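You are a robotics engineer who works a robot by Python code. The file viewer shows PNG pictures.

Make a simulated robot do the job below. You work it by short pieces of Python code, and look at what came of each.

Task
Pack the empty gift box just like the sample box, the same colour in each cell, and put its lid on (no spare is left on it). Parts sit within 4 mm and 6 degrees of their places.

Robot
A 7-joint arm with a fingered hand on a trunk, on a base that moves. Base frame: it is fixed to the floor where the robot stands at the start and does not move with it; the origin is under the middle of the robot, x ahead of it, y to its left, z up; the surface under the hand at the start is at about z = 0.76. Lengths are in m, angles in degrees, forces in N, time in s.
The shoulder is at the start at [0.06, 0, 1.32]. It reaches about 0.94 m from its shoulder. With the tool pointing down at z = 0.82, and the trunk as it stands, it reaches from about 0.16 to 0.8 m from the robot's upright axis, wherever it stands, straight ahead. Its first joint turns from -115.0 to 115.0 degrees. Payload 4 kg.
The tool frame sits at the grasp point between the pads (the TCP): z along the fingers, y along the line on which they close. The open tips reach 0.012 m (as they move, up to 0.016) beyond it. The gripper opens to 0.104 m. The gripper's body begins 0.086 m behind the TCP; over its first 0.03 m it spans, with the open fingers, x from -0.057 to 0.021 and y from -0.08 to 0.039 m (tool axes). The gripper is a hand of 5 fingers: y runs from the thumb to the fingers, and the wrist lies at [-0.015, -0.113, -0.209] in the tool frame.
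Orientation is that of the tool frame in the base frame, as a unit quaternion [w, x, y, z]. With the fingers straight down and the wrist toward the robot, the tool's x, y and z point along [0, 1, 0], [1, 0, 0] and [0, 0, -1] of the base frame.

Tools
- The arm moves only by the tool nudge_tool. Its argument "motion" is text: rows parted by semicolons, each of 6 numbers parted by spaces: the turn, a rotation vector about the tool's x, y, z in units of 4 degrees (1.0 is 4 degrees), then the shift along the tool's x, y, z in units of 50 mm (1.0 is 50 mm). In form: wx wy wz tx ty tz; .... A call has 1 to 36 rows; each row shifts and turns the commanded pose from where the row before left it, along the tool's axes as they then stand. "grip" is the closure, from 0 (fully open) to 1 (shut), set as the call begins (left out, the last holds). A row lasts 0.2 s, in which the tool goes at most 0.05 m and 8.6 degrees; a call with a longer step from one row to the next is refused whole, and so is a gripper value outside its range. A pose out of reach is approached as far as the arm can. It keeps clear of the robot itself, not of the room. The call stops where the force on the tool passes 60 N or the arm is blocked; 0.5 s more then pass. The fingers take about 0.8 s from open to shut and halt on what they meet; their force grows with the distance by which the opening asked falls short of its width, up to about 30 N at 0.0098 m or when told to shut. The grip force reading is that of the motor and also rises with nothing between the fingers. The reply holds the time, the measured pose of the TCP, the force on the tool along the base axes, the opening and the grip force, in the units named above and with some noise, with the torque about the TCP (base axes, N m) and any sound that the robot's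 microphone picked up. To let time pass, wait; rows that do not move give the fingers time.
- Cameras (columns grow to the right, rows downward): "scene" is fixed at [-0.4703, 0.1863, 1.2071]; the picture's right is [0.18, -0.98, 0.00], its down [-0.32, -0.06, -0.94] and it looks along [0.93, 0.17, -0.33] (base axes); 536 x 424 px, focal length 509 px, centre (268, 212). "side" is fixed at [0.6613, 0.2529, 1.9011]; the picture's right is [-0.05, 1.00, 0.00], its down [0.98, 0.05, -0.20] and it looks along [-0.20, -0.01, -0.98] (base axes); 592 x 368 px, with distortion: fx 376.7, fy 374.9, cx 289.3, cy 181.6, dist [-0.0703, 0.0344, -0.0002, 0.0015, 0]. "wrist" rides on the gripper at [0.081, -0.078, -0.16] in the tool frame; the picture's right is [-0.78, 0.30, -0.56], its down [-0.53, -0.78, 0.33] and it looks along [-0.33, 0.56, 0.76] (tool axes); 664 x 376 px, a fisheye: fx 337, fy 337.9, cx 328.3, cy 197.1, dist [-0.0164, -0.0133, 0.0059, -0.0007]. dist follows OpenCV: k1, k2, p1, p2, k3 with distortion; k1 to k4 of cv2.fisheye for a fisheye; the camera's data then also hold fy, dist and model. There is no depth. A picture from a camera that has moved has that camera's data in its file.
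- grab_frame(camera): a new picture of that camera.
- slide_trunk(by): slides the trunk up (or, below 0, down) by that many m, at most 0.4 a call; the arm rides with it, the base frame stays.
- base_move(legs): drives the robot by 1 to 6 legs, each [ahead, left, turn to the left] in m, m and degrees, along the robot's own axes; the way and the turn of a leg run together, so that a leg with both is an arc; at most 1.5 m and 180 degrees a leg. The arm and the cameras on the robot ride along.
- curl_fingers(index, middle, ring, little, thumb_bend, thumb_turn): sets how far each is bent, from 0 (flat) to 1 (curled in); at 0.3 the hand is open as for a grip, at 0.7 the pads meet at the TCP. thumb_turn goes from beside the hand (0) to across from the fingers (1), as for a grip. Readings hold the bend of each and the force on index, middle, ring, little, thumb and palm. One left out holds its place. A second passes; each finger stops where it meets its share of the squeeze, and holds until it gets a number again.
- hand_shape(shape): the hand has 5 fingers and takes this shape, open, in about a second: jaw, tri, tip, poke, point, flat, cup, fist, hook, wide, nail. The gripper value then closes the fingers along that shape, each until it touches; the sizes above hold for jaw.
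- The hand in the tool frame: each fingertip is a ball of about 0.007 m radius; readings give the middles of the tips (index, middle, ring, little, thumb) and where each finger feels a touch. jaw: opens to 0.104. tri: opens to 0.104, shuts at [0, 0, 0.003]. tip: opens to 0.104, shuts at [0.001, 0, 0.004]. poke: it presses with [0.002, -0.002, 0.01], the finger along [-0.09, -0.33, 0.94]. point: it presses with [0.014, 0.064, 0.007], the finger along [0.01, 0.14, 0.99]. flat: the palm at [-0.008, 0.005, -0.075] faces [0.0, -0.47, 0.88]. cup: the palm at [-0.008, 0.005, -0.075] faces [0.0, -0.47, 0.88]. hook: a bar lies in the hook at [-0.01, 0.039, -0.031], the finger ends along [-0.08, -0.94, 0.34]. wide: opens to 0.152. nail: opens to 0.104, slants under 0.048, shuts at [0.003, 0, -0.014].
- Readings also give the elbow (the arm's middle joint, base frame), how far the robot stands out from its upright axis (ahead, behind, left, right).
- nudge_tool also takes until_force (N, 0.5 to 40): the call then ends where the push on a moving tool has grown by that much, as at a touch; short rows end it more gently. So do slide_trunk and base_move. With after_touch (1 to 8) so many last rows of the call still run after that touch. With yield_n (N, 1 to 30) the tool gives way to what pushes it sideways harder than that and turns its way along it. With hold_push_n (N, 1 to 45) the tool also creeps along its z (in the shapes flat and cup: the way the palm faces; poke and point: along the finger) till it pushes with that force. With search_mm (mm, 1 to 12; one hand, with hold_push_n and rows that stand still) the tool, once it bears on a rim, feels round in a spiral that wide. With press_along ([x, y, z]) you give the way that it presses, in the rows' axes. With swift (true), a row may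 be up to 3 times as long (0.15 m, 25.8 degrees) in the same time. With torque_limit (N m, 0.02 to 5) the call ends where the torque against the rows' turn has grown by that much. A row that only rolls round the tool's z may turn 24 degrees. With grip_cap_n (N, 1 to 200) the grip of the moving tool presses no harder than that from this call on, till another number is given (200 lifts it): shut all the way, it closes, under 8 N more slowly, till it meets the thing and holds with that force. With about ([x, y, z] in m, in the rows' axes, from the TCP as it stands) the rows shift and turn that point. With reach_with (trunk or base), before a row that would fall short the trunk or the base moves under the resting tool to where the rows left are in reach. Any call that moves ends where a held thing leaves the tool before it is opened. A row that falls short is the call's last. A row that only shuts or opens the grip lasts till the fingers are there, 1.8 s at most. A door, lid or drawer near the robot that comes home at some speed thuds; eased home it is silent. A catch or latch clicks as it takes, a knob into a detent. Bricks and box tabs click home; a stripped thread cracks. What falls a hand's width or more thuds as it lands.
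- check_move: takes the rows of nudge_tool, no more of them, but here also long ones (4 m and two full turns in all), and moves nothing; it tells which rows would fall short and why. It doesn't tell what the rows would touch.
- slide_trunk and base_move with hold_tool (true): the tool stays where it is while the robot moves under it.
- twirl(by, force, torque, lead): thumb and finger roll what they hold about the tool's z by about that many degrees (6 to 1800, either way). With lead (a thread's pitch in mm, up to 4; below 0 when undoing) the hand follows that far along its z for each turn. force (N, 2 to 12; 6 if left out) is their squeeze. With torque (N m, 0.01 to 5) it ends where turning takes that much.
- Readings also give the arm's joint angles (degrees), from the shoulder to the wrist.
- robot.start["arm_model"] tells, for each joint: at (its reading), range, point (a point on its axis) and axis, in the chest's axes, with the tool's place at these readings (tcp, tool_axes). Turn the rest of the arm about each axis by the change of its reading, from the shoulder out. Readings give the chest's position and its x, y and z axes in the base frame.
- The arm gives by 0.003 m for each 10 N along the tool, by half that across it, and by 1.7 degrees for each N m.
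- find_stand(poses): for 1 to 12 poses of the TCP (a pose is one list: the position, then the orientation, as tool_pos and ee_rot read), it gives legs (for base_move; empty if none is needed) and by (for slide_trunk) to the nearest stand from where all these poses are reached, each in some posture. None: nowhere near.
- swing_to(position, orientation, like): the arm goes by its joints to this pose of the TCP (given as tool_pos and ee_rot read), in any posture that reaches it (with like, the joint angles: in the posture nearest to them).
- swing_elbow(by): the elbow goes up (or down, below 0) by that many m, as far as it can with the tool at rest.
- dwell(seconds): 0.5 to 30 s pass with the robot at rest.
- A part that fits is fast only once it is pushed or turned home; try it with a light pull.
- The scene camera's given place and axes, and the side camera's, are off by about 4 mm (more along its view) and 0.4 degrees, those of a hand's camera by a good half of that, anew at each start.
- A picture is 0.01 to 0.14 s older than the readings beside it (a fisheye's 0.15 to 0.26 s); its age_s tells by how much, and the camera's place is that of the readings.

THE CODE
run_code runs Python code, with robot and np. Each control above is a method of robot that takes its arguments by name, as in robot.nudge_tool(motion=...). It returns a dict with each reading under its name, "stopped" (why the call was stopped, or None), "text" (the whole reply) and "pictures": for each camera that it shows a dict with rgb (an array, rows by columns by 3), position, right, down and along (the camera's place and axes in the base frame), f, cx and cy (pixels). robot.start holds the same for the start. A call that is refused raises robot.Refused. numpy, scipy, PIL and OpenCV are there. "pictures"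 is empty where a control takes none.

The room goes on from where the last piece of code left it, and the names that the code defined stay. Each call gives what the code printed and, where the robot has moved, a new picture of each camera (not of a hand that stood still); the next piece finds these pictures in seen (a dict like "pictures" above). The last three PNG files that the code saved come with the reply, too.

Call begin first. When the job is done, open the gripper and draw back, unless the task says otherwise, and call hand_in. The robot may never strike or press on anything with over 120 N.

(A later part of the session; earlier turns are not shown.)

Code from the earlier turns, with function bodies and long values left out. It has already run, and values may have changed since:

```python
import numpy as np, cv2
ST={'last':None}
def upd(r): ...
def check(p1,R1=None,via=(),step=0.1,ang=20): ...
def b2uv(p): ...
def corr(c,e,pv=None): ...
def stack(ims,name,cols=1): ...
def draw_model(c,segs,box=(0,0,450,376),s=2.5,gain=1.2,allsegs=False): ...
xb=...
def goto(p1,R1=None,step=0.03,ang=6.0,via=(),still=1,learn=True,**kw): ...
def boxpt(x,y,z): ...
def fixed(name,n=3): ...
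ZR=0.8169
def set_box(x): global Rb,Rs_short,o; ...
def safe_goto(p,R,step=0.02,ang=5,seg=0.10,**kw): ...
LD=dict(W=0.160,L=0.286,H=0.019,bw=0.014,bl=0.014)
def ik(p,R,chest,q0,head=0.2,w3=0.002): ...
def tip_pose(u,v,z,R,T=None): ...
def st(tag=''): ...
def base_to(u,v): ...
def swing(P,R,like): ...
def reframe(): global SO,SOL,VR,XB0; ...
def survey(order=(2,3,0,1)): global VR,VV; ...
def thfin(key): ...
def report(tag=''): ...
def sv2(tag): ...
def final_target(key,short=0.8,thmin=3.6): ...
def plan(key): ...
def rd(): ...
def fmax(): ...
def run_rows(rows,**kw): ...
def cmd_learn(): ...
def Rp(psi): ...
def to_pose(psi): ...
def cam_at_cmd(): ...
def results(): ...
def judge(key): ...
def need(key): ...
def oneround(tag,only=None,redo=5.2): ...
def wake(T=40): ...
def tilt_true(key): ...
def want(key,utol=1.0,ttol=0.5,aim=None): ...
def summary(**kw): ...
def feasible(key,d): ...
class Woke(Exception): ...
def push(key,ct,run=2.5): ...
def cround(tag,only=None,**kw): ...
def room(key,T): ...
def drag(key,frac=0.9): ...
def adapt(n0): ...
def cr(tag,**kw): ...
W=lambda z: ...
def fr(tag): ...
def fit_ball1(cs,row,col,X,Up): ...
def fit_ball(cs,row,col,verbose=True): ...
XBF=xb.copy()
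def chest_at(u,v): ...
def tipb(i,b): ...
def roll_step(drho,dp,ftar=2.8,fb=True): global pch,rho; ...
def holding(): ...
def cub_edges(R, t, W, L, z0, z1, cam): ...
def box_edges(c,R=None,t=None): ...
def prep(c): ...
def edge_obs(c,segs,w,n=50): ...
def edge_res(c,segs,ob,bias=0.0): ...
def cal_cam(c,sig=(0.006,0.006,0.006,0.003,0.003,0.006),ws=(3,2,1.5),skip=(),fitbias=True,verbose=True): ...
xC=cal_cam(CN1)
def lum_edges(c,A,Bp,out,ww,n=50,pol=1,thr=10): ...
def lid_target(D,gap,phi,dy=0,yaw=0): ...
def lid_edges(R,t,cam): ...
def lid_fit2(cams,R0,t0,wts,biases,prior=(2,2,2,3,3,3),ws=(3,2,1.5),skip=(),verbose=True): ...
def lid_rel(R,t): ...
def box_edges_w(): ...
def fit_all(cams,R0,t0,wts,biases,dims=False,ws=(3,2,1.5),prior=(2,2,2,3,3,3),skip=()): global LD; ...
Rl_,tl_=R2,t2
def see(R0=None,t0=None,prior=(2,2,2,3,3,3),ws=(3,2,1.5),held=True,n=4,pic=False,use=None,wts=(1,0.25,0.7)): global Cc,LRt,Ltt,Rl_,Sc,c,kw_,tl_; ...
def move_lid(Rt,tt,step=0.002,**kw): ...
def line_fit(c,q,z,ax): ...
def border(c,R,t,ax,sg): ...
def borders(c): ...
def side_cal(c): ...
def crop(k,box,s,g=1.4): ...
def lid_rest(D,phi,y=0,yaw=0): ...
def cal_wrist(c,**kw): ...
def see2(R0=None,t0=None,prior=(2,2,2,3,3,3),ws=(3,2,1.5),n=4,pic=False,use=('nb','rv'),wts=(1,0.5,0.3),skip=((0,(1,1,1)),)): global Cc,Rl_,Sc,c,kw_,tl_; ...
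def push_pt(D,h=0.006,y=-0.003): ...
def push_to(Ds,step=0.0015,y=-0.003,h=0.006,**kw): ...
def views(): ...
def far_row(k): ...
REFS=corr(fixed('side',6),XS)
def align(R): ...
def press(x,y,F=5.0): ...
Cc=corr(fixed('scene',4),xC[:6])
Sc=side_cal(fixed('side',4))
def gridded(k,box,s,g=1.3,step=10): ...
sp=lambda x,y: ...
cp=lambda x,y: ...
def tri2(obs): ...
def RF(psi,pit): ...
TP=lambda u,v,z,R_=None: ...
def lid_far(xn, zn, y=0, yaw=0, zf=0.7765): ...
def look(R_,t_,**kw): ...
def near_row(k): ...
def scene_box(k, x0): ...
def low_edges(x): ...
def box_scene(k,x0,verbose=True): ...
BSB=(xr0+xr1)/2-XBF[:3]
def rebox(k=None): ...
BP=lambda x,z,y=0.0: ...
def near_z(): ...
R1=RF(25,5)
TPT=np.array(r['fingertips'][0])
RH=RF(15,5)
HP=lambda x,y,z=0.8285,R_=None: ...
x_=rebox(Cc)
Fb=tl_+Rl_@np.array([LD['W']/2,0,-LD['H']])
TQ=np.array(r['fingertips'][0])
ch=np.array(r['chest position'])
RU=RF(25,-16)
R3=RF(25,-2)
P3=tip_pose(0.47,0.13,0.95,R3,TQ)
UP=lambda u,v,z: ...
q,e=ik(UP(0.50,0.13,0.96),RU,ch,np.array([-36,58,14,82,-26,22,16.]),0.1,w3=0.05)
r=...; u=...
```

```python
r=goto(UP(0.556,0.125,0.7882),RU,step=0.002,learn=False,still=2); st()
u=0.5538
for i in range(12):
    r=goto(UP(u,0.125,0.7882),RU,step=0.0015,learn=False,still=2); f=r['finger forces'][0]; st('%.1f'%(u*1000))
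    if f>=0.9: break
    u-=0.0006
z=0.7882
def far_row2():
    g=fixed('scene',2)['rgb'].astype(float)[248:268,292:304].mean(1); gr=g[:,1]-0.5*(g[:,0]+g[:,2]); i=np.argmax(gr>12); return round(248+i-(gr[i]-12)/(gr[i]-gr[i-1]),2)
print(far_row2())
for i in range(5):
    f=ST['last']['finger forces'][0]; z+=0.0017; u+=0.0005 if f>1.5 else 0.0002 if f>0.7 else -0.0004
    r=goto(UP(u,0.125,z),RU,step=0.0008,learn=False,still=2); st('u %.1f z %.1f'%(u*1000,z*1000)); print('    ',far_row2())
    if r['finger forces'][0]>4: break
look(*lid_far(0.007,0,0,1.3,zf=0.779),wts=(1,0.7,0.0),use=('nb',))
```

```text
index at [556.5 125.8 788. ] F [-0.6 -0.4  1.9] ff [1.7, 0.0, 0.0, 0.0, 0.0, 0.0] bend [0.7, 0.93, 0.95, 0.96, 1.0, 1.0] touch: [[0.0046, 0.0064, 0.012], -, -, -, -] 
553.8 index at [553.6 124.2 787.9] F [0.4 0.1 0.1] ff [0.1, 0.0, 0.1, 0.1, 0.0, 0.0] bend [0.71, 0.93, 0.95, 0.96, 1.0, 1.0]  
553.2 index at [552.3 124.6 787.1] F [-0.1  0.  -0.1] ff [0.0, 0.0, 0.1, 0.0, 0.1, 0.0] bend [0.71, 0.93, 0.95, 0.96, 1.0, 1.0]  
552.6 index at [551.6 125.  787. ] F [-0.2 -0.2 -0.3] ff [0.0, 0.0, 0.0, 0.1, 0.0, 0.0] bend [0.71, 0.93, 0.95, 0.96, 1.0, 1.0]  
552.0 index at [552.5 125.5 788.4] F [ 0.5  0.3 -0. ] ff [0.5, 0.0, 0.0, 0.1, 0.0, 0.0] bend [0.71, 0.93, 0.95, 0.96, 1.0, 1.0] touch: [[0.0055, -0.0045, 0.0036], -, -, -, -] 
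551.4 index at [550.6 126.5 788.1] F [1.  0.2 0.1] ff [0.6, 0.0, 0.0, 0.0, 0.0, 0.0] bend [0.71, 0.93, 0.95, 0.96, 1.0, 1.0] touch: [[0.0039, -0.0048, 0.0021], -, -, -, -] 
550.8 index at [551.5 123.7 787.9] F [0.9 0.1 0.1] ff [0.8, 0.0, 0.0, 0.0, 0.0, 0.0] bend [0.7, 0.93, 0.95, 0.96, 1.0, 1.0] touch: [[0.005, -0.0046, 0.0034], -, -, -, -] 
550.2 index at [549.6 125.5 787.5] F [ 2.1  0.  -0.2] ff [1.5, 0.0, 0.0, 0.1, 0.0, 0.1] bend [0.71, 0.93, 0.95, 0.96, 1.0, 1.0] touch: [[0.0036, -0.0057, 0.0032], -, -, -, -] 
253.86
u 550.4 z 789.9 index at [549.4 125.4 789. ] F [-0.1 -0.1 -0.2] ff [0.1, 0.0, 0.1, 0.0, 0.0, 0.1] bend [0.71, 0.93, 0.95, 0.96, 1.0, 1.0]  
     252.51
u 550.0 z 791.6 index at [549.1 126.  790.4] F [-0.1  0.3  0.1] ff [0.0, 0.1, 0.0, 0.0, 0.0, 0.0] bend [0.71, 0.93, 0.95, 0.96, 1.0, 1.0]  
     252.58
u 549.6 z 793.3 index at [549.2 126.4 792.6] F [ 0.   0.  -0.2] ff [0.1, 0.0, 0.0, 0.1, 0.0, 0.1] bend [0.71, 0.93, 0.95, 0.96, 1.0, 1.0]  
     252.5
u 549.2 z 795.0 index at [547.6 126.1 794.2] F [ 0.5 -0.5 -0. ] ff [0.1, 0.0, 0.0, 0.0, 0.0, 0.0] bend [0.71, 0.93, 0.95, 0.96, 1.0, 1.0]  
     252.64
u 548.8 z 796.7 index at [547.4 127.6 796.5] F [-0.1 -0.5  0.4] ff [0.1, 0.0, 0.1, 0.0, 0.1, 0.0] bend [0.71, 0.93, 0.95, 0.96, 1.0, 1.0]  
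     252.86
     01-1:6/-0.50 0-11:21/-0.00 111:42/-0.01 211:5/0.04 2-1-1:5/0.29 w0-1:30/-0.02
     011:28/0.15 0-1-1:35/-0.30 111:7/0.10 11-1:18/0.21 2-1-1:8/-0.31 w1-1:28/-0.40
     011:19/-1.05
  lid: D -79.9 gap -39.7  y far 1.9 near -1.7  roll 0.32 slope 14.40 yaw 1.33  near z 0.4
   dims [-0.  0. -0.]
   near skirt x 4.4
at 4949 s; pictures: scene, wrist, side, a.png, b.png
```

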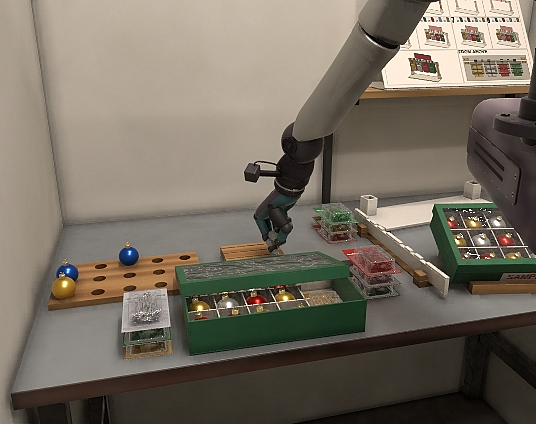

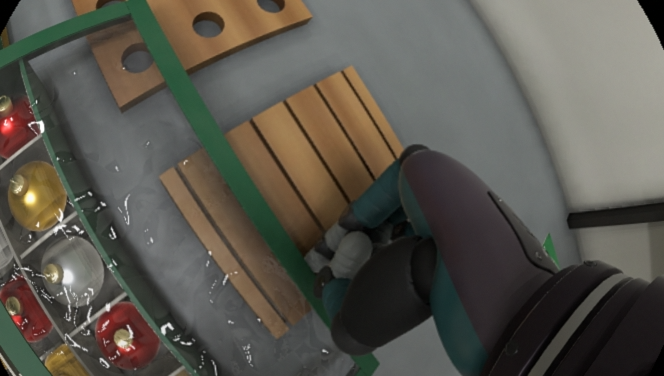

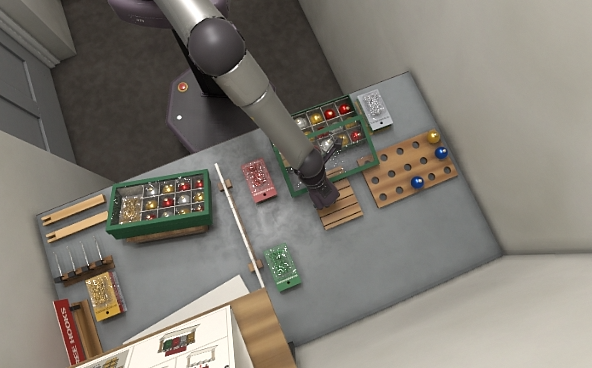

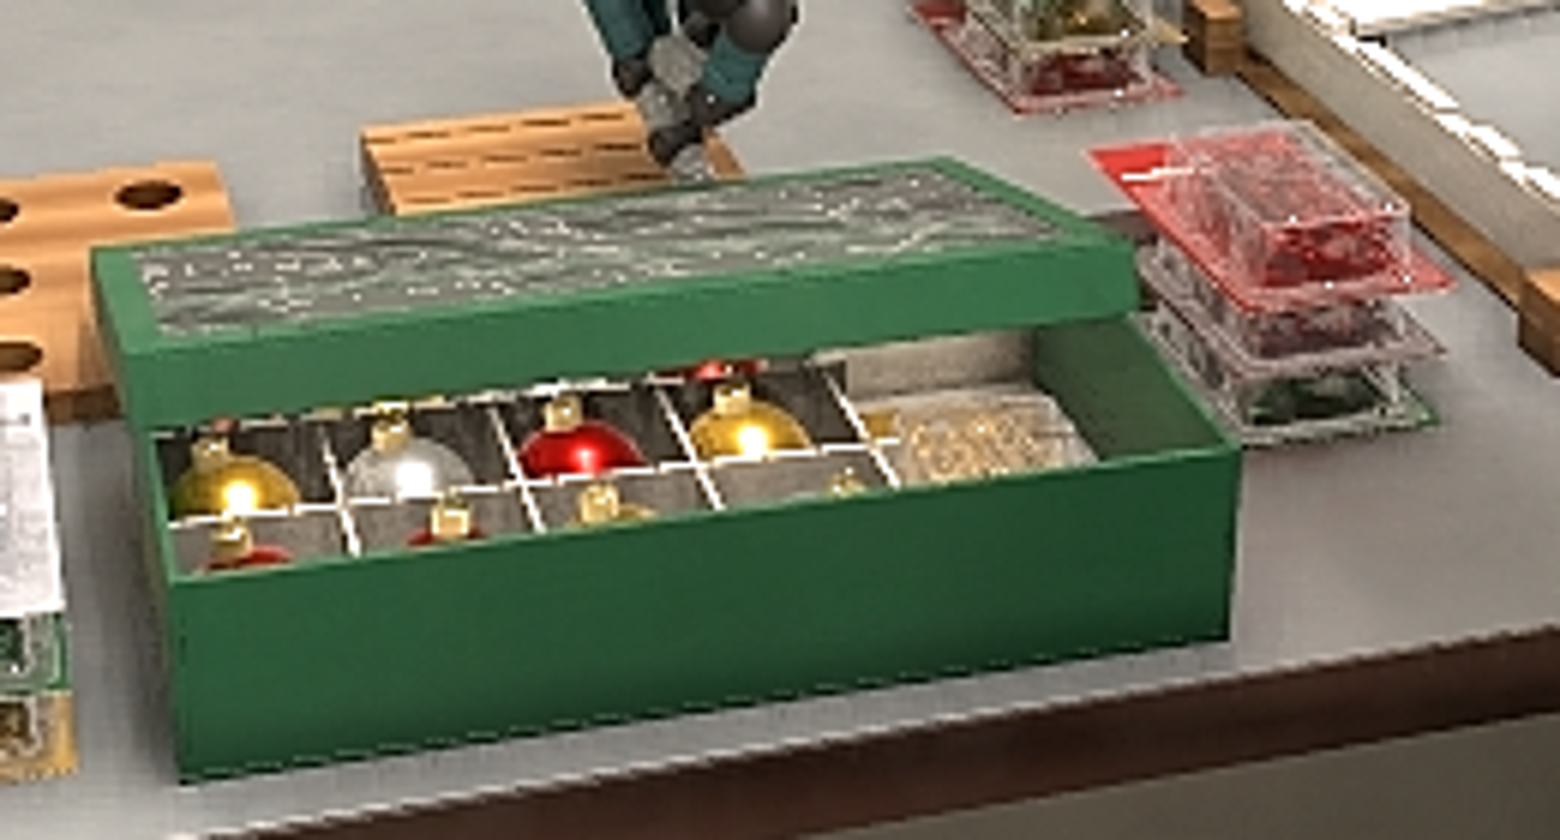

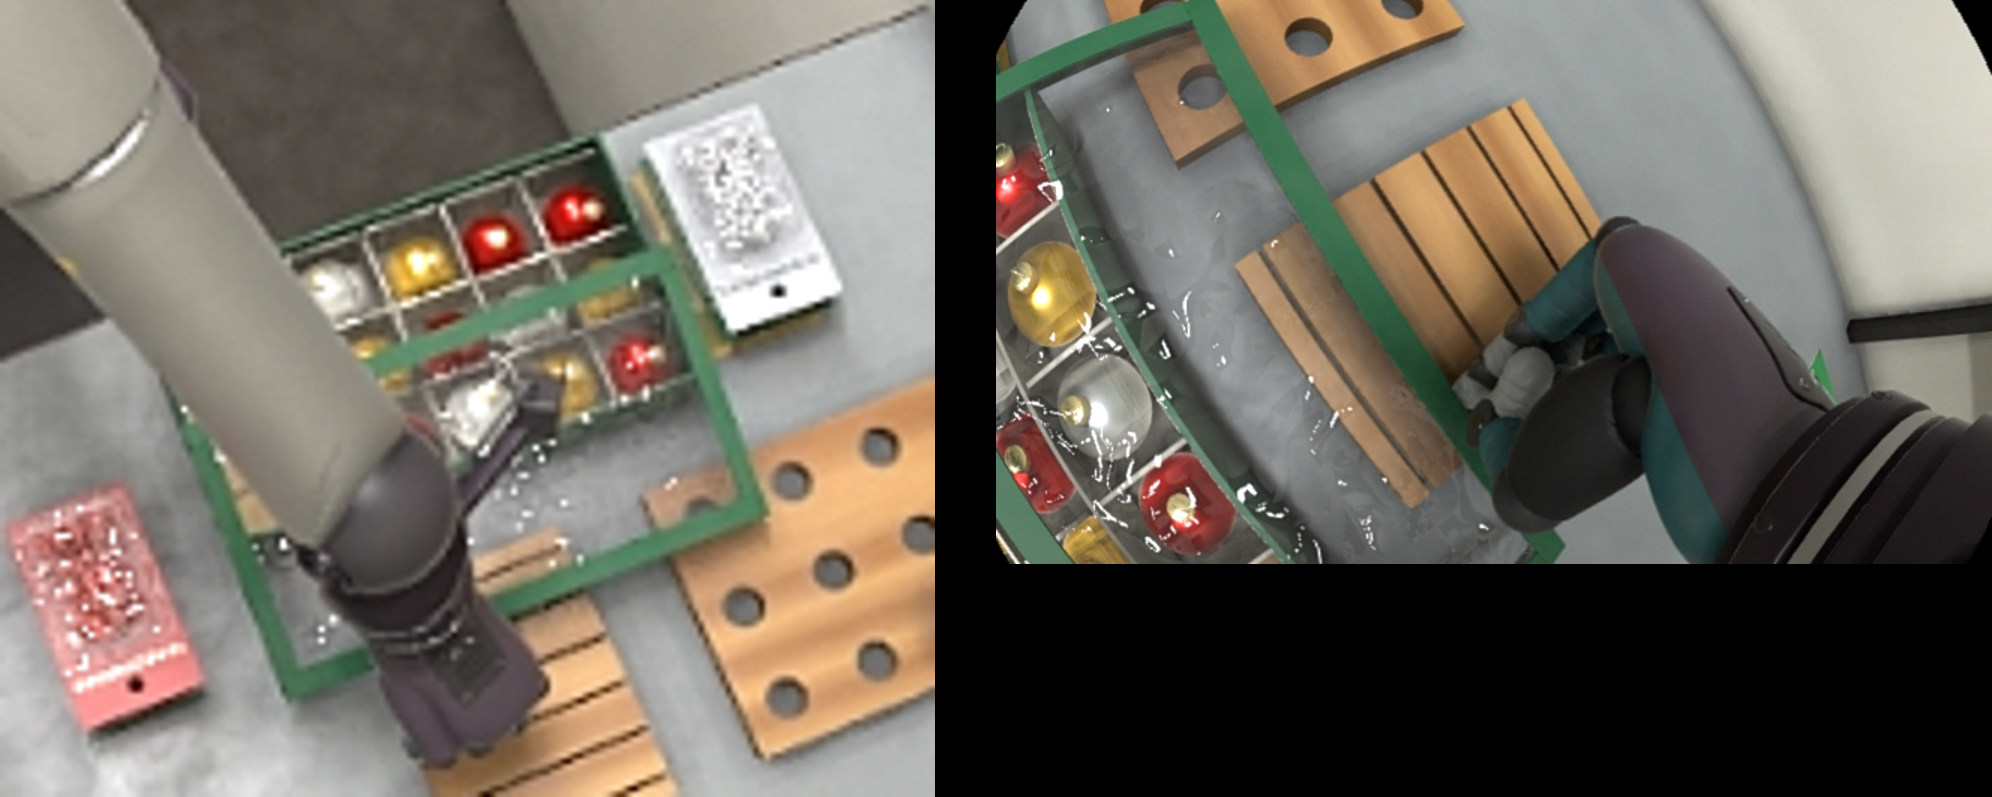

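```python
def face_pt(side,y,h=0.008,R_=None,t_=None):
    R_=Rl_ if R_ is None else R_; t_=tl_ if t_ is None else t_
    return t_+R_@np.array([side*(LD['W']/2+0.0068),y,-h])
goto(UP(0.556,0.125,0.7945),RU,step=0.003,learn=False)
X=face_pt(1,-0.108); print(b2uv(X)); X0=b2uv(X)
safe_goto(UP(X0[0]+0.008,X0[1],X0[2]+0.001),RU,step=0.01)
for d in (0.0,0.003,0.006):
    r=goto(UP(X0[0]-d,X0[1],X0[2]+0.001),RU,step=0.001,learn=False,still=2); st(d)
    if r['finger forces'][0]>0.6: break
look(*lid_far(0.002,0,0,0.0,zf=0.779),wts=(1,0.7,0.0),use=('nb',)); rebox(Cc)
```

```text
[0.5499 0.0767 0.7876]
0.0 index at [548.5  78.5 789.1] F [0.3 0.  0. ] ff [0.0, 0.0, 0.1, 0.1, 0.0, 0.1] bend [0.71, 0.93, 0.95, 0.96, 1.0, 1.0]  
0.003 index at [545.5  77.3 788.4] F [ 0.1 -0.4  0.1] ff [0.1, 0.0, 0.1, 0.0, 0.0, 0.0] bend [0.71, 0.93, 0.95, 0.96, 1.0, 1.0]  
0.006 index at [541.5  78.3 787.6] F [ 0.1 -0.5 -0. ] ff [0.1, 0.1, 0.0, 0.0, 0.1, 0.1] bend [0.71, 0.93, 0.95, 0.96, 1.0, 1.0]  
     01-1:6/-0.57 0-11:20/-0.07 111:46/-0.01 211:8/0.00 2-1-1:4/0.14 w0-1:30/0.01
     011:22/0.13 11-1:25/-0.02
     0-11:9/-1.90
  lid: D -76.4 gap -39.1  y far 1.0 near 0.3  roll 0.14 slope 14.41 yaw 0.27  near z 1.0
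   dims [ 0.  0. -0.]
   near skirt x 0.9
   [('nb', 80, 0.21), ('vl', 11, 0.39), ('vr', 10, 0.18)] [377.11 182.28   0.08]
   box moved by [ 2.5  -0.07  0.33]
at 4956 s; pictures: scene, wrist, side, a.png, b.png
```

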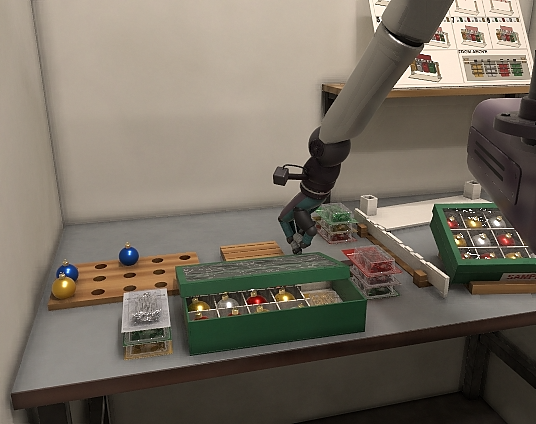

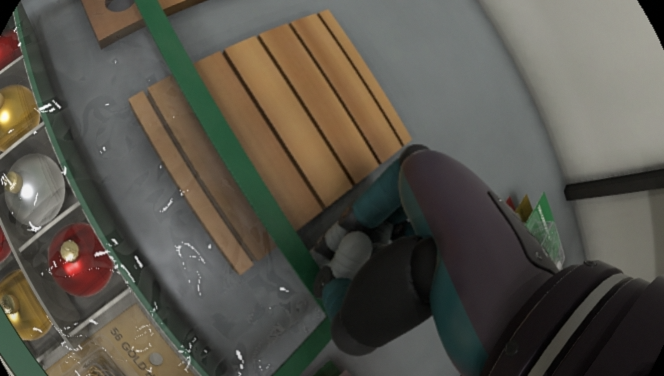

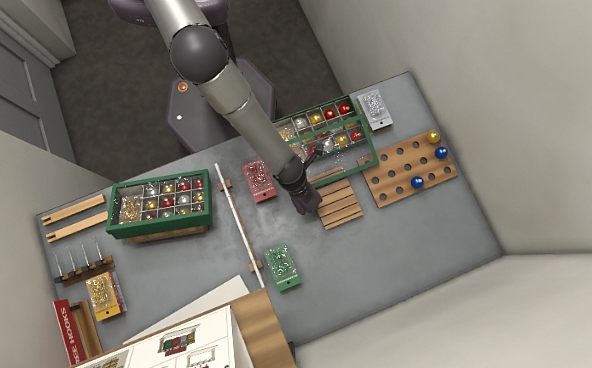

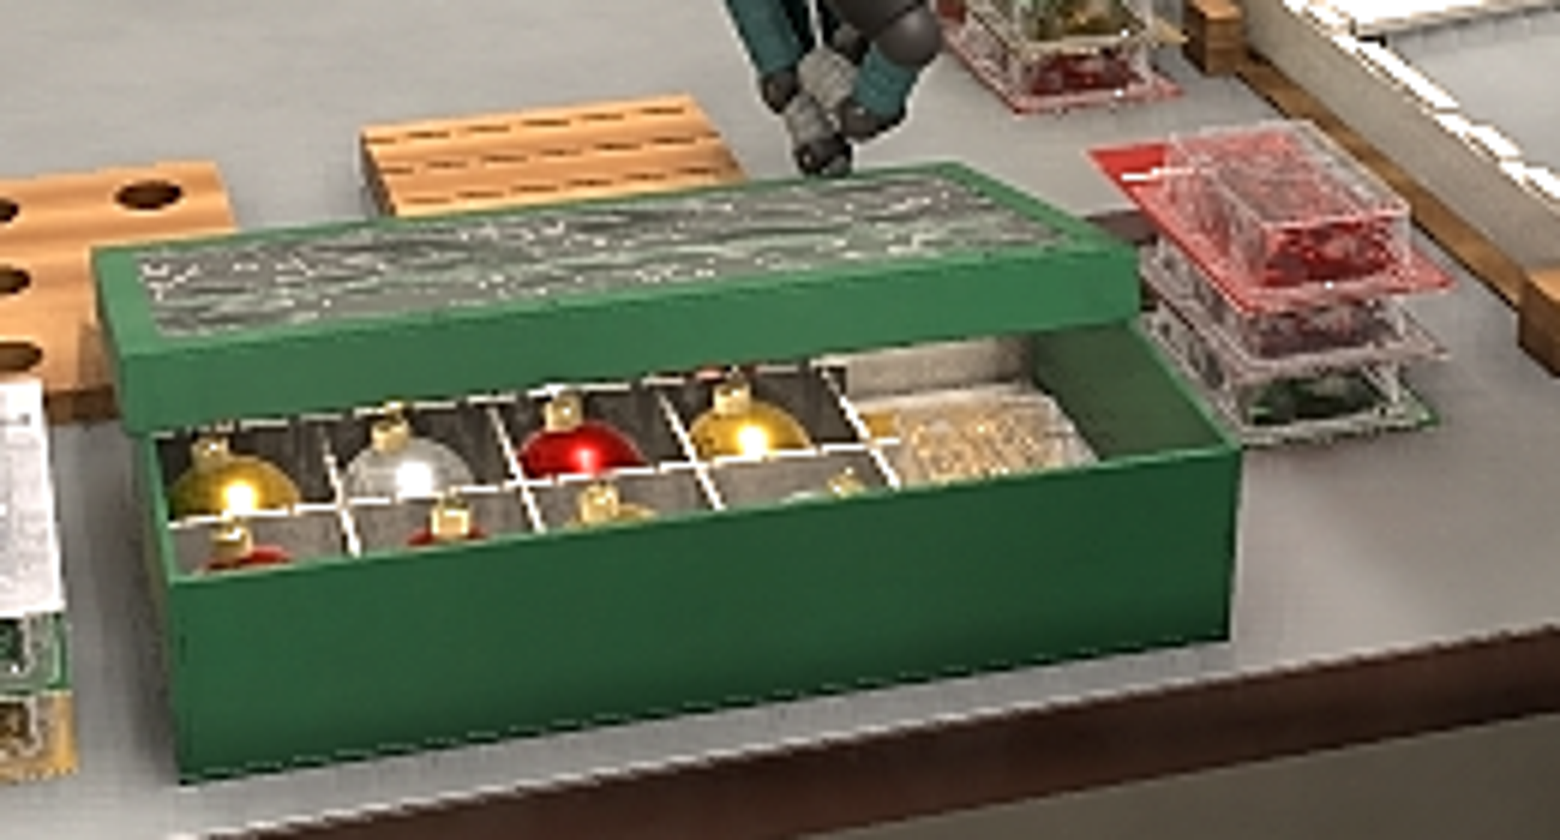

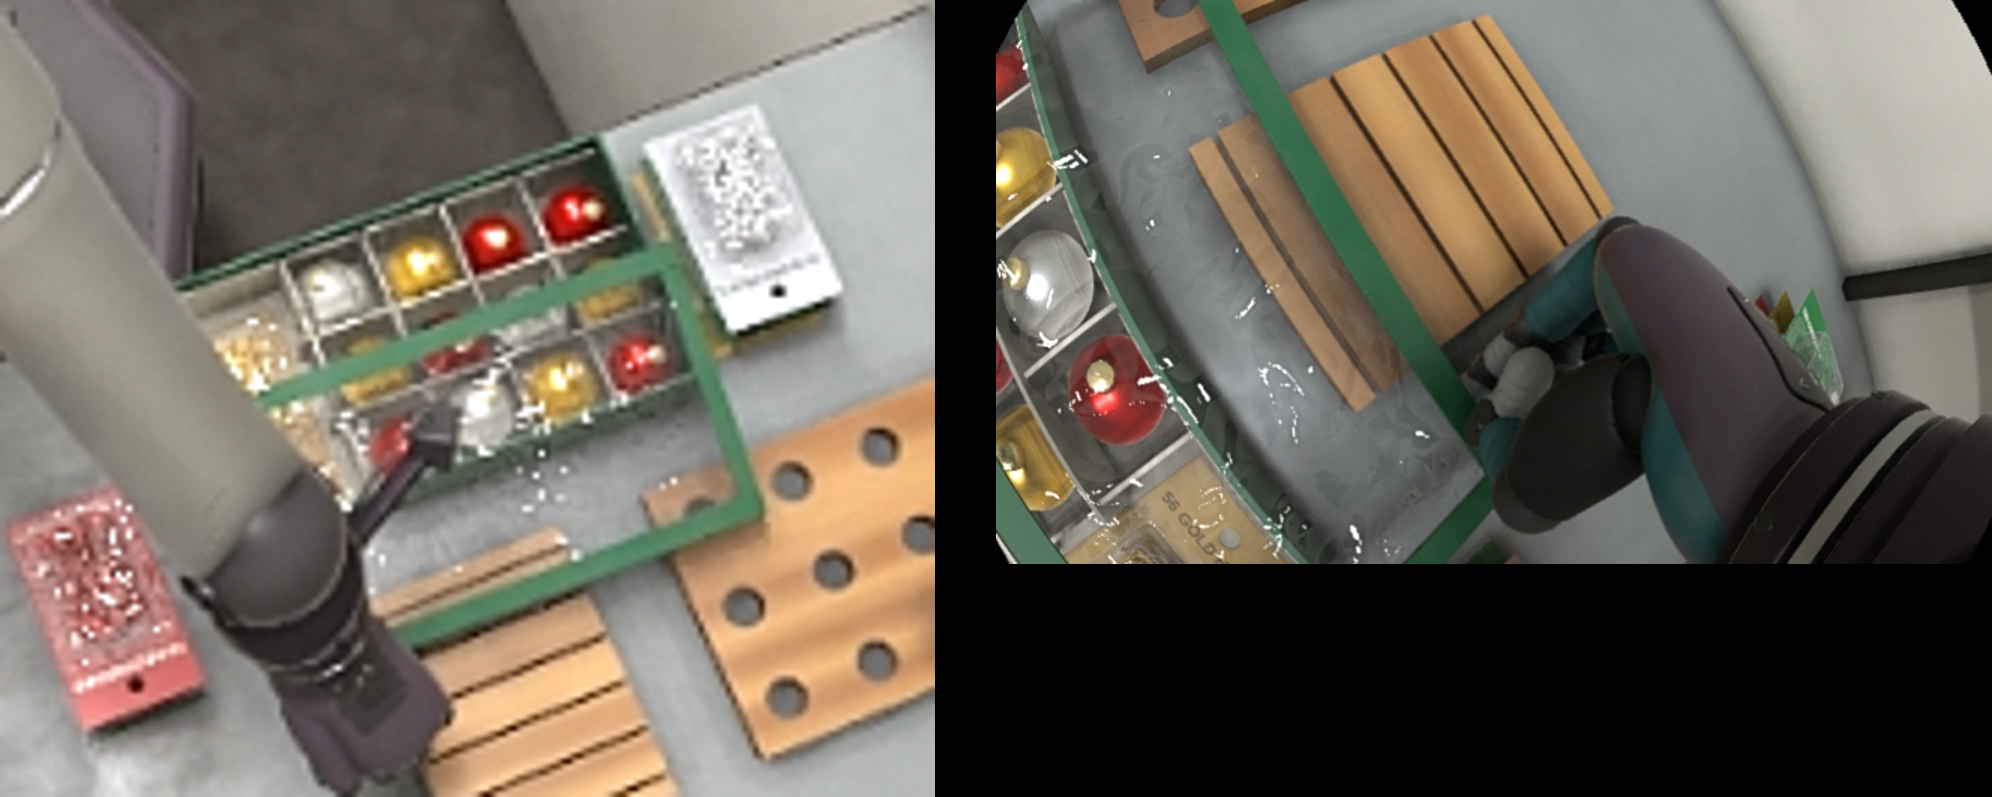

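```python
for d in (0.009,0.011,0.013):
    r=goto(UP(X0[0]-d,X0[1],X0[2]+0.001+(d-0.006)*0.3),RU,step=0.001,learn=False,still=2); st(d)
    if r['finger forces'][0]>0.5: break
goto(UP(X0[0]-d+0.006,X0[1],X0[2]+0.004),RU,step=0.002,learn=False); safe_goto(UP(0.55,0.11,0.87),RU,step=0.015)
safe_goto(UP(0.50,0.13,0.96),RU,step=0.02)
upd(robot.hand_shape(shape='point')); R1=RF(25,5); P1=tip_pose(0.36,0.20,0.96,R1,TPT); ch=np.array(ST['last']['chest position'])
q,e=ik(P1,R1,ch,np.array([-50,45,14,122,30,-28,-25.]),0.1,w3=0.05); swing(P1,R1,q); print(ST['last']['joint angles'])
set_box(rebox()); look(*lid_far(-0.003,0,0,-1.0,zf=0.779),wts=(1,0.7,0.15),use=('nb',))
```

```text
0.009 index at [537.9  78.5 789.7] F [ 0.2 -0.1 -0. ] ff [0.1, 0.0, 0.0, 0.1, 0.0, 0.0] bend [0.71, 0.93, 0.95, 0.96, 1.0, 1.0]  
0.011 index at [537.6  78.2 790. ] F [ 0.4 -0.7 -0.1] ff [0.2, 0.0, 0.1, 0.0, 0.0, 0.0] bend [0.71, 0.93, 0.95, 0.96, 1.0, 1.0]  
0.013 index at [536.7  78.  789.2] F [-0.1  0.3 -0.4] ff [0.3, 0.0, 0.0, 0.1, 0.1, 0.0] bend [0.71, 0.93, 0.95, 0.96, 1.0, 1.0]  
[-52.1, 46.6, 13.5, 127.3, 25.6, -38.9, -17.4]
   [('nb', 80, 0.21), ('vl', 10, 0.36), ('vr', 10, 0.16)] [377.01 182.4    0.03]
   box moved by [2.41 0.05 0.28]
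  wrist [ 0.07 -0.06 -0.17] [ 0.2 -0.   0.1] nb:39/-0.00
     01-1:10/-0.04 0-11:18/-0.12 111:50/0.00 211:8/0.10 2-1-1:6/-0.23 w0-1:24/0.12
     011:20/0.10 0-1-1:35/0.10 111:11/1.18 11-1:16/0.22 21-1:8/-0.22 w1-1:26/-0.59
     0-11:15/3.09 111:23/-0.70 1-1-1:26/0.55 2-1-1:9/2.43 w0-1:38/-0.86
  lid: D -70.0 gap -38.2  y far -0.3 near 0.5  roll 0.04 slope 14.42 yaw -0.29  near z 2.0
   dims [0. 0. 0.]
   near skirt x -5.6
at 4968 s; pictures: scene, wrist, side, a.png, b.png
```

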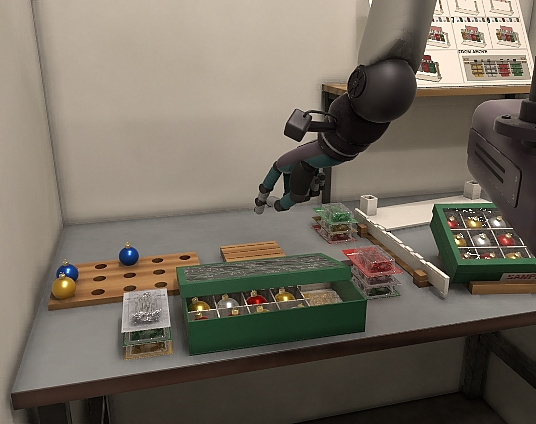

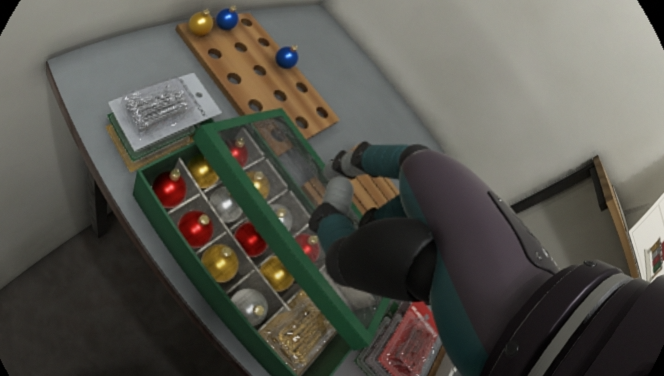

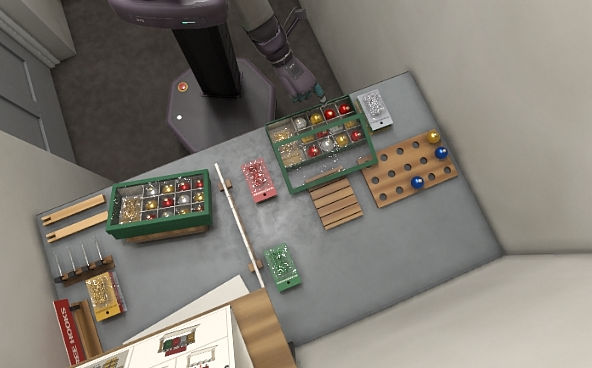

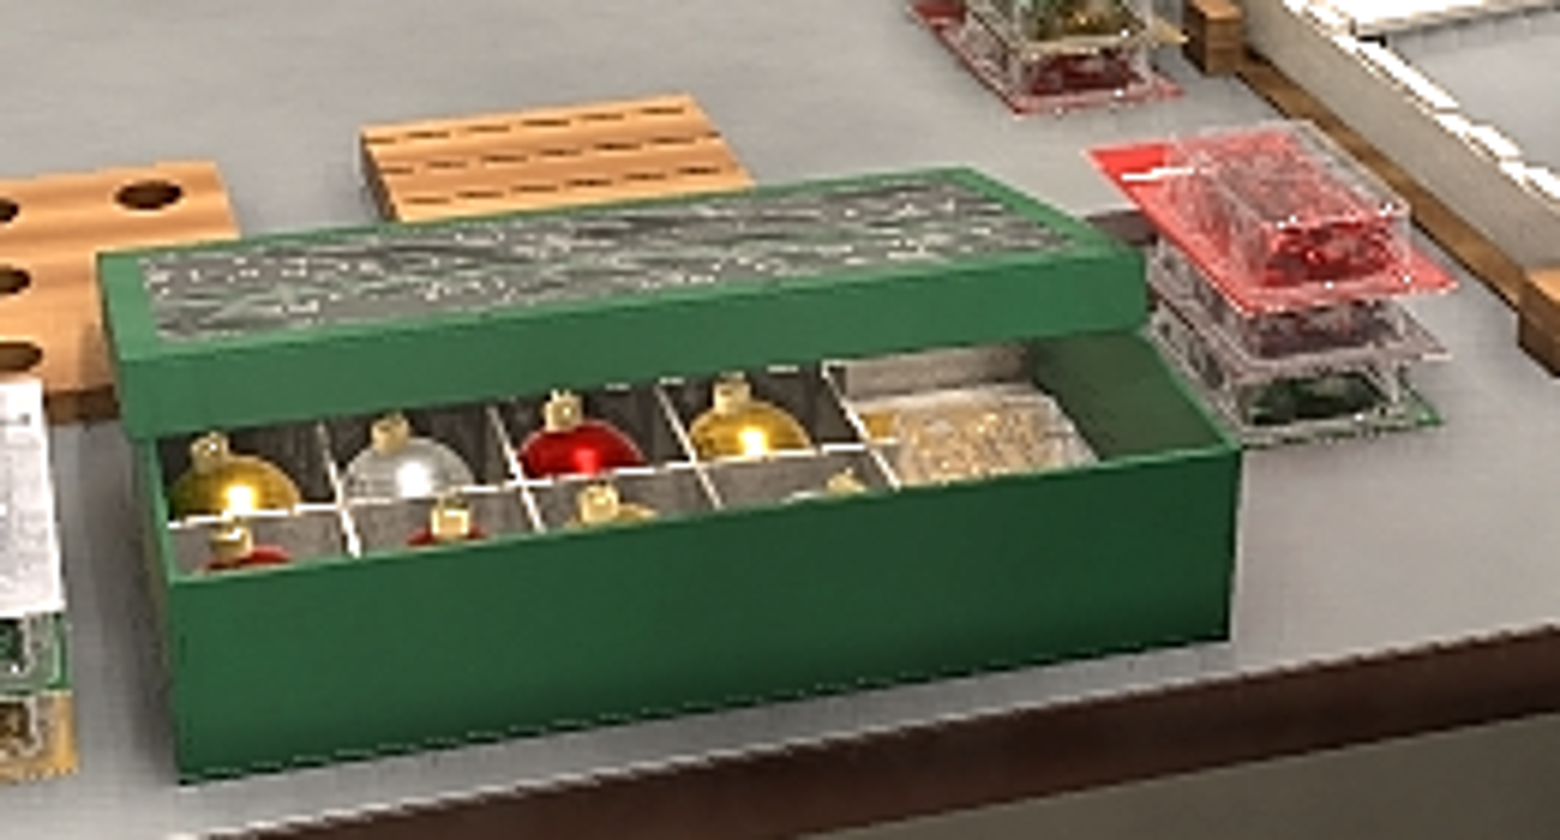

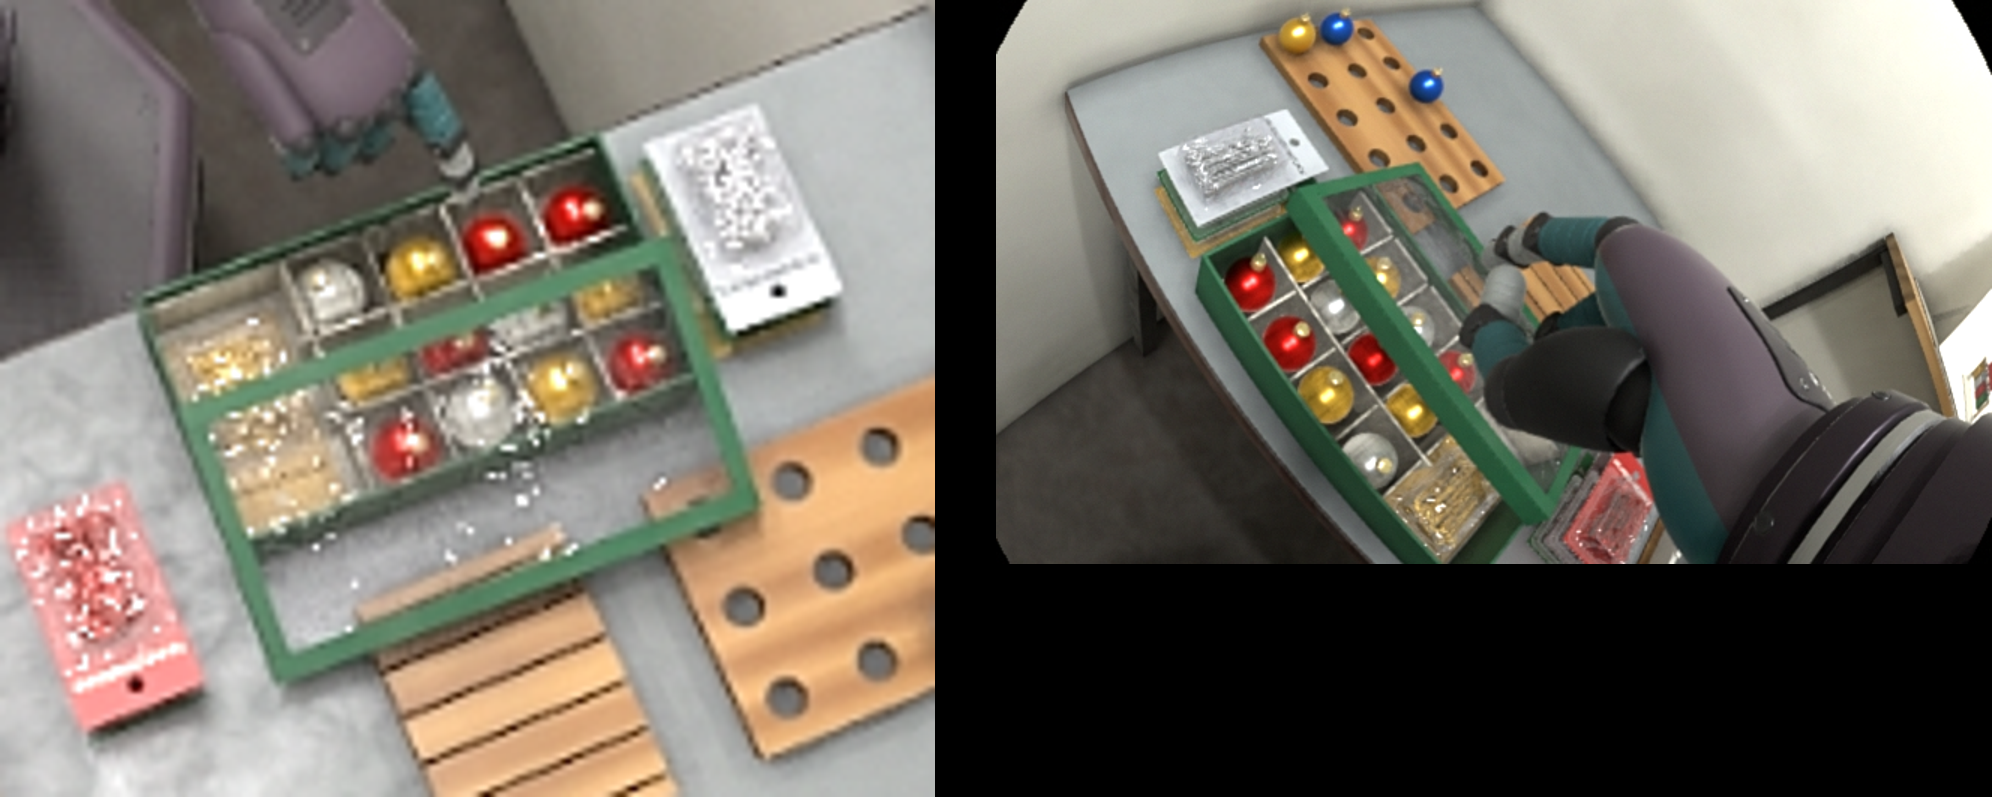

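```python
TPT=np.array([0.014,0.0625,0.0]); print(ST['last']['fingertips'][0])
YP=0.065
safe_goto(HP(-0.022,YP,0.87),RH,step=0.02); safe_goto(HP(-0.020,YP),RH,step=0.008); st()
def push_out(x0,x1,y,dx=0.0025,fmax=2.0):
    out=[]
    for x in np.arange(x0+dx,x1+1e-6,dx):
        r=goto(HP(x,y),RH,step=0.0013,learn=False,still=1); f=r['finger forces'][0]; out.append('%.1f:%.1f'%(x*1000,f))
        if f>fmax: break
    print(' '.join(out)); return x,f
x,f=push_out(-0.016,0.0115,YP)
look(*lid_far(x+0.007,0,0,-0.4,zf=0.7785),wts=(1,0.7,0.15),use=('nb',))
```

```text
[0.014, 0.0632, 0.0002]
 index at [359.  247.4 828.1] F [-0.1  0.7 -0.4] ff [0.0, 0.1, 0.1, 0.0, 0.1, 0.0] bend [0.28, 1.0, 1.0, 1.0, 0.98, 0.87]  
-13.5:0.0 -11.0:0.1 -8.5:0.2 -6.0:0.1 -3.5:0.1 -1.0:0.2 1.5:0.1 4.0:0.6 6.5:0.0 9.0:0.1 11.5:0.8
  wrist [0.07 0.16 0.16] [-4.8 -0.  -1.8] nb:16/-0.02
     011:11/0.08 0-11:16/-0.03 111:24/0.10 2-11:7/-0.17 w0-1:16/0.03
     011:27/0.08 0-1-1:35/0.03 111:10/0.94 11-1:37/0.17 21-1:8/-0.47 w1-1:28/-0.56
     011:35/-2.38 2-11:16/2.48
  lid: D -88.8 gap -39.0  y far -8.4 near 2.3  roll 0.13 slope 14.30 yaw -3.94  near z 0.9
   dims [0. 0. 0.]
   near skirt x 13.6
at 4983 s; pictures: scene, wrist, side, a.png, b.png
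```

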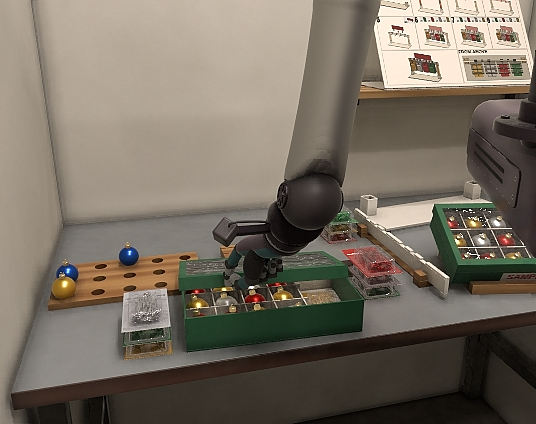

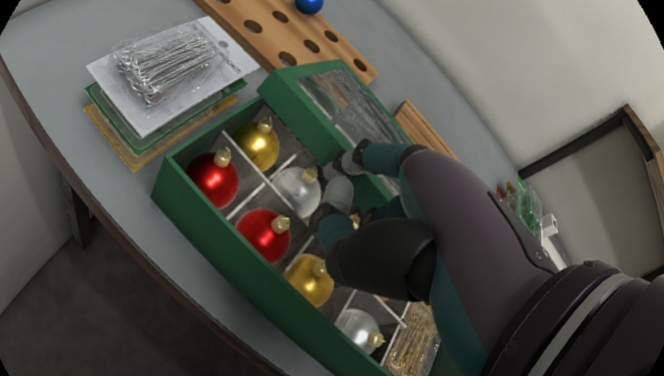

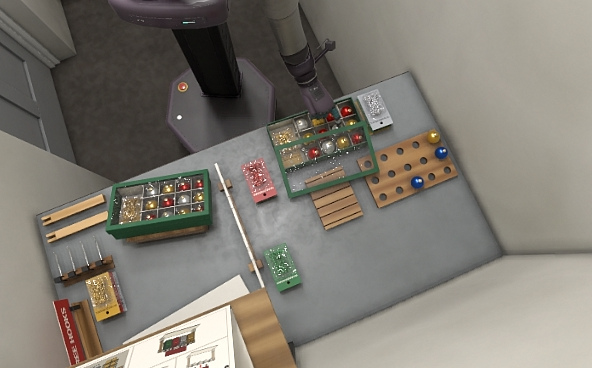

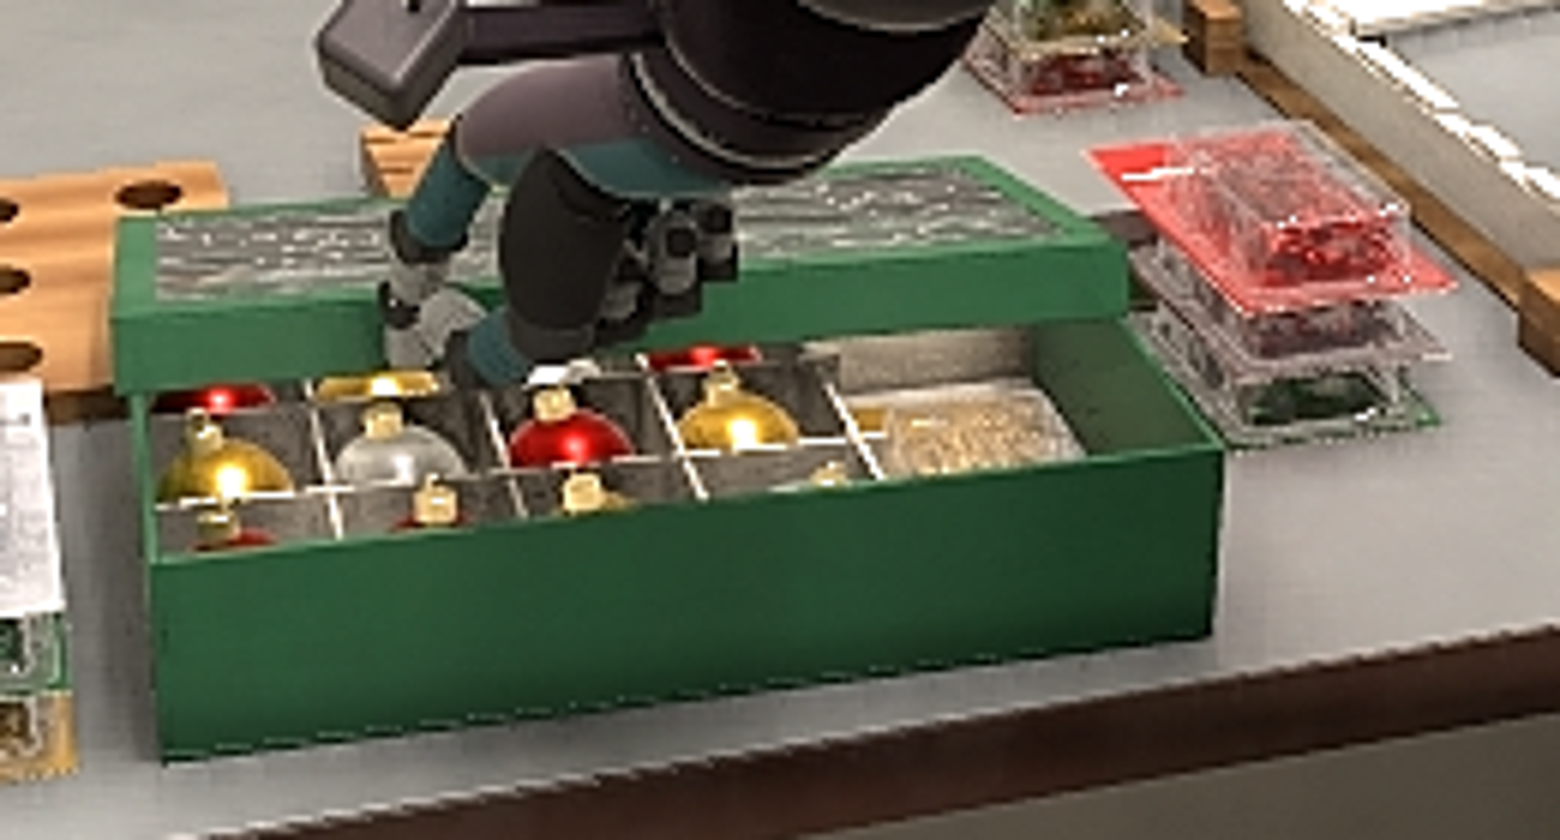

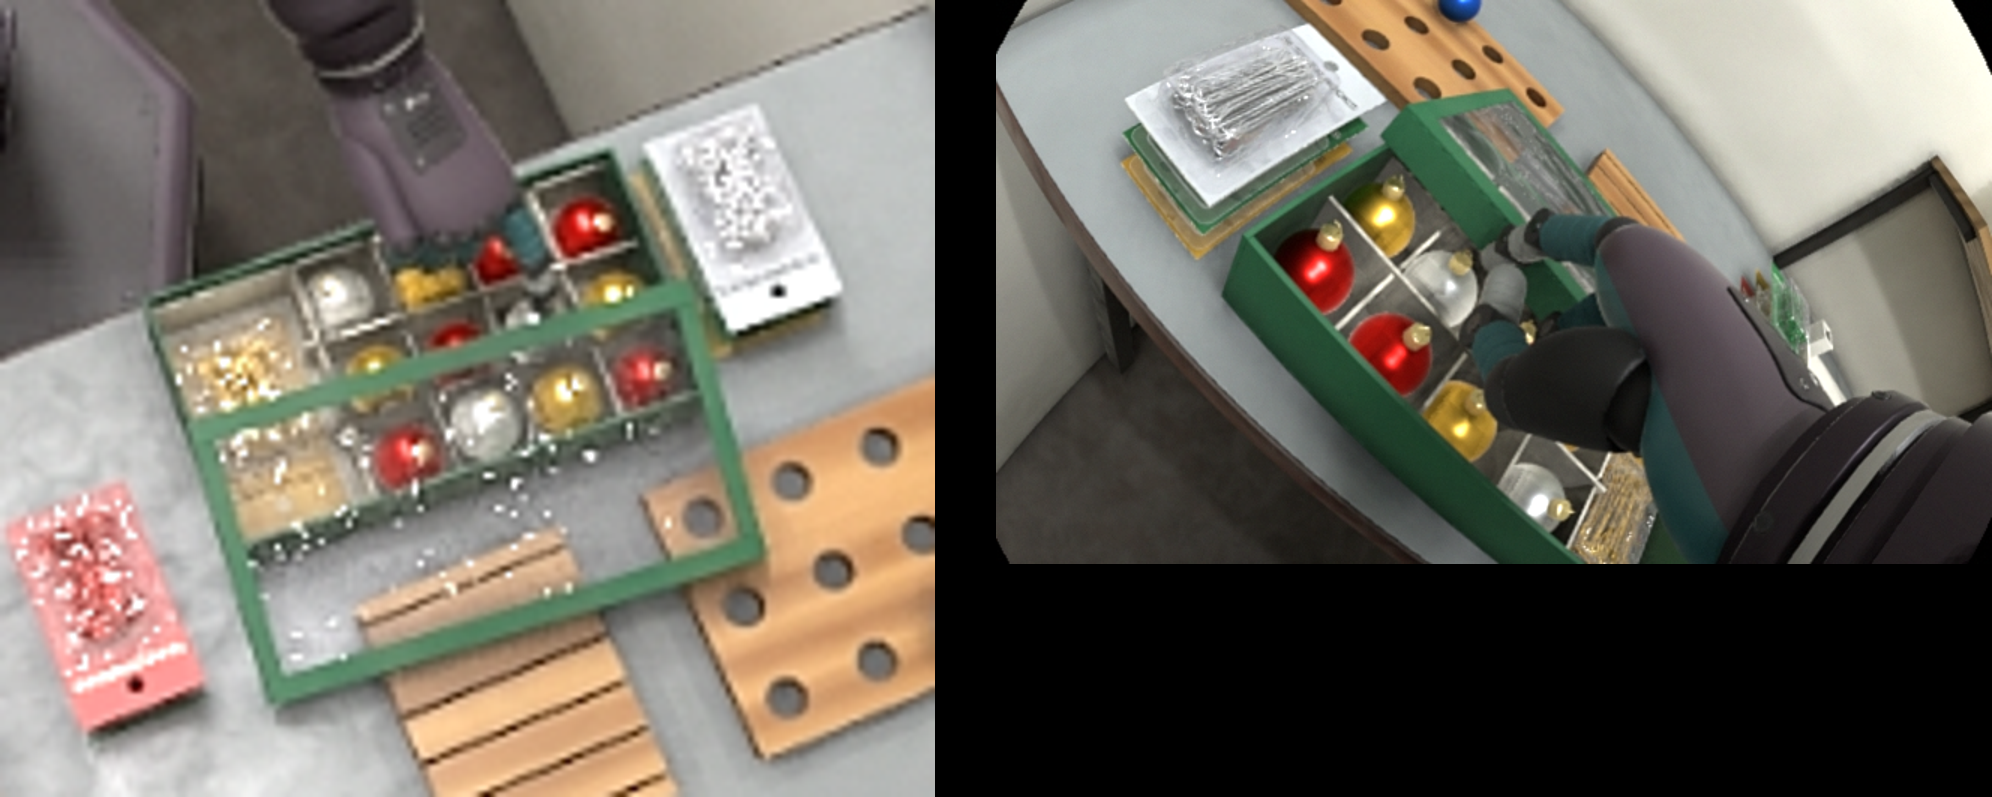

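```python
goto(HP(x-0.006,YP),RH,step=0.002,learn=False); safe_goto(HP(x-0.012,YP,0.87),RH,step=0.015); safe_goto(tip_pose(0.36,0.20,0.96,R1,TPT),R1,step=0.02)
Cc=corr(fixed('scene',5),xC[:6]); Rl0,tl0_=Rl_,tl_
x_=box_scene(Cc,xb[:3]+[0.008,0.002,-2.0]); x_=box_scene(Cc,x_)-BSB; print((x_-XBF[:3])*[1000,1000,1]); set_box(x_)
look(Rl0,tl0_,wts=(1,0.7,0.0),use=('nb',))
sg=[(e[1],e[2],True) for e in low_edges(xb[:3])]+[(boxpt(a*.077,b*.14,ZR),boxpt(c_*.077,d*.14,ZR),True) for a,b,c_,d in ((-1,-1,-1,1),(-1,1,1,1),(-1,-1,1,-1))]
draw_model(Cc,sg,(160,235,420,365),6,gain=1.4).save('a.png')
```

```text
[('nb', 80, 0.21), ('vl', 11, 0.28), ('vr', 10, 0.2)] [383.08 184.06  -1.72]
   [('nb', 80, 0.22), ('vl', 11, 0.29), ('vr', 10, 0.18)] [383.09 184.01  -1.73]
[ 8.4867  1.6621 -1.4745]
  wrist [ 0.19 -0.13 -0.45] [ 0.1 -0.   0. ] nb:44/-0.00
     011:11/0.10 0-11:17/-0.11 111:50/0.09 2-11:7/-0.10 w0-1:29/-0.02
     011:27/0.09 0-1-1:35/0.01 111:8/0.75 11-1:36/0.14 21-1:7/-0.49 w1-1:29/-0.70
     011:48/-1.95 111:24/-0.70 1-1-1:32/0.57 2-11:5/-2.01 2-1-1:5/3.04 w0-1:37/-0.33
  lid: D -83.4 gap -39.0  y far -5.0 near 0.9  roll 0.10 slope 14.28 yaw -2.17  near z 0.8
   dims [0. 0. 0.]
   near skirt x 7.9
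at 4988 s; pictures: scene, wrist, side, b.png, a.png
```

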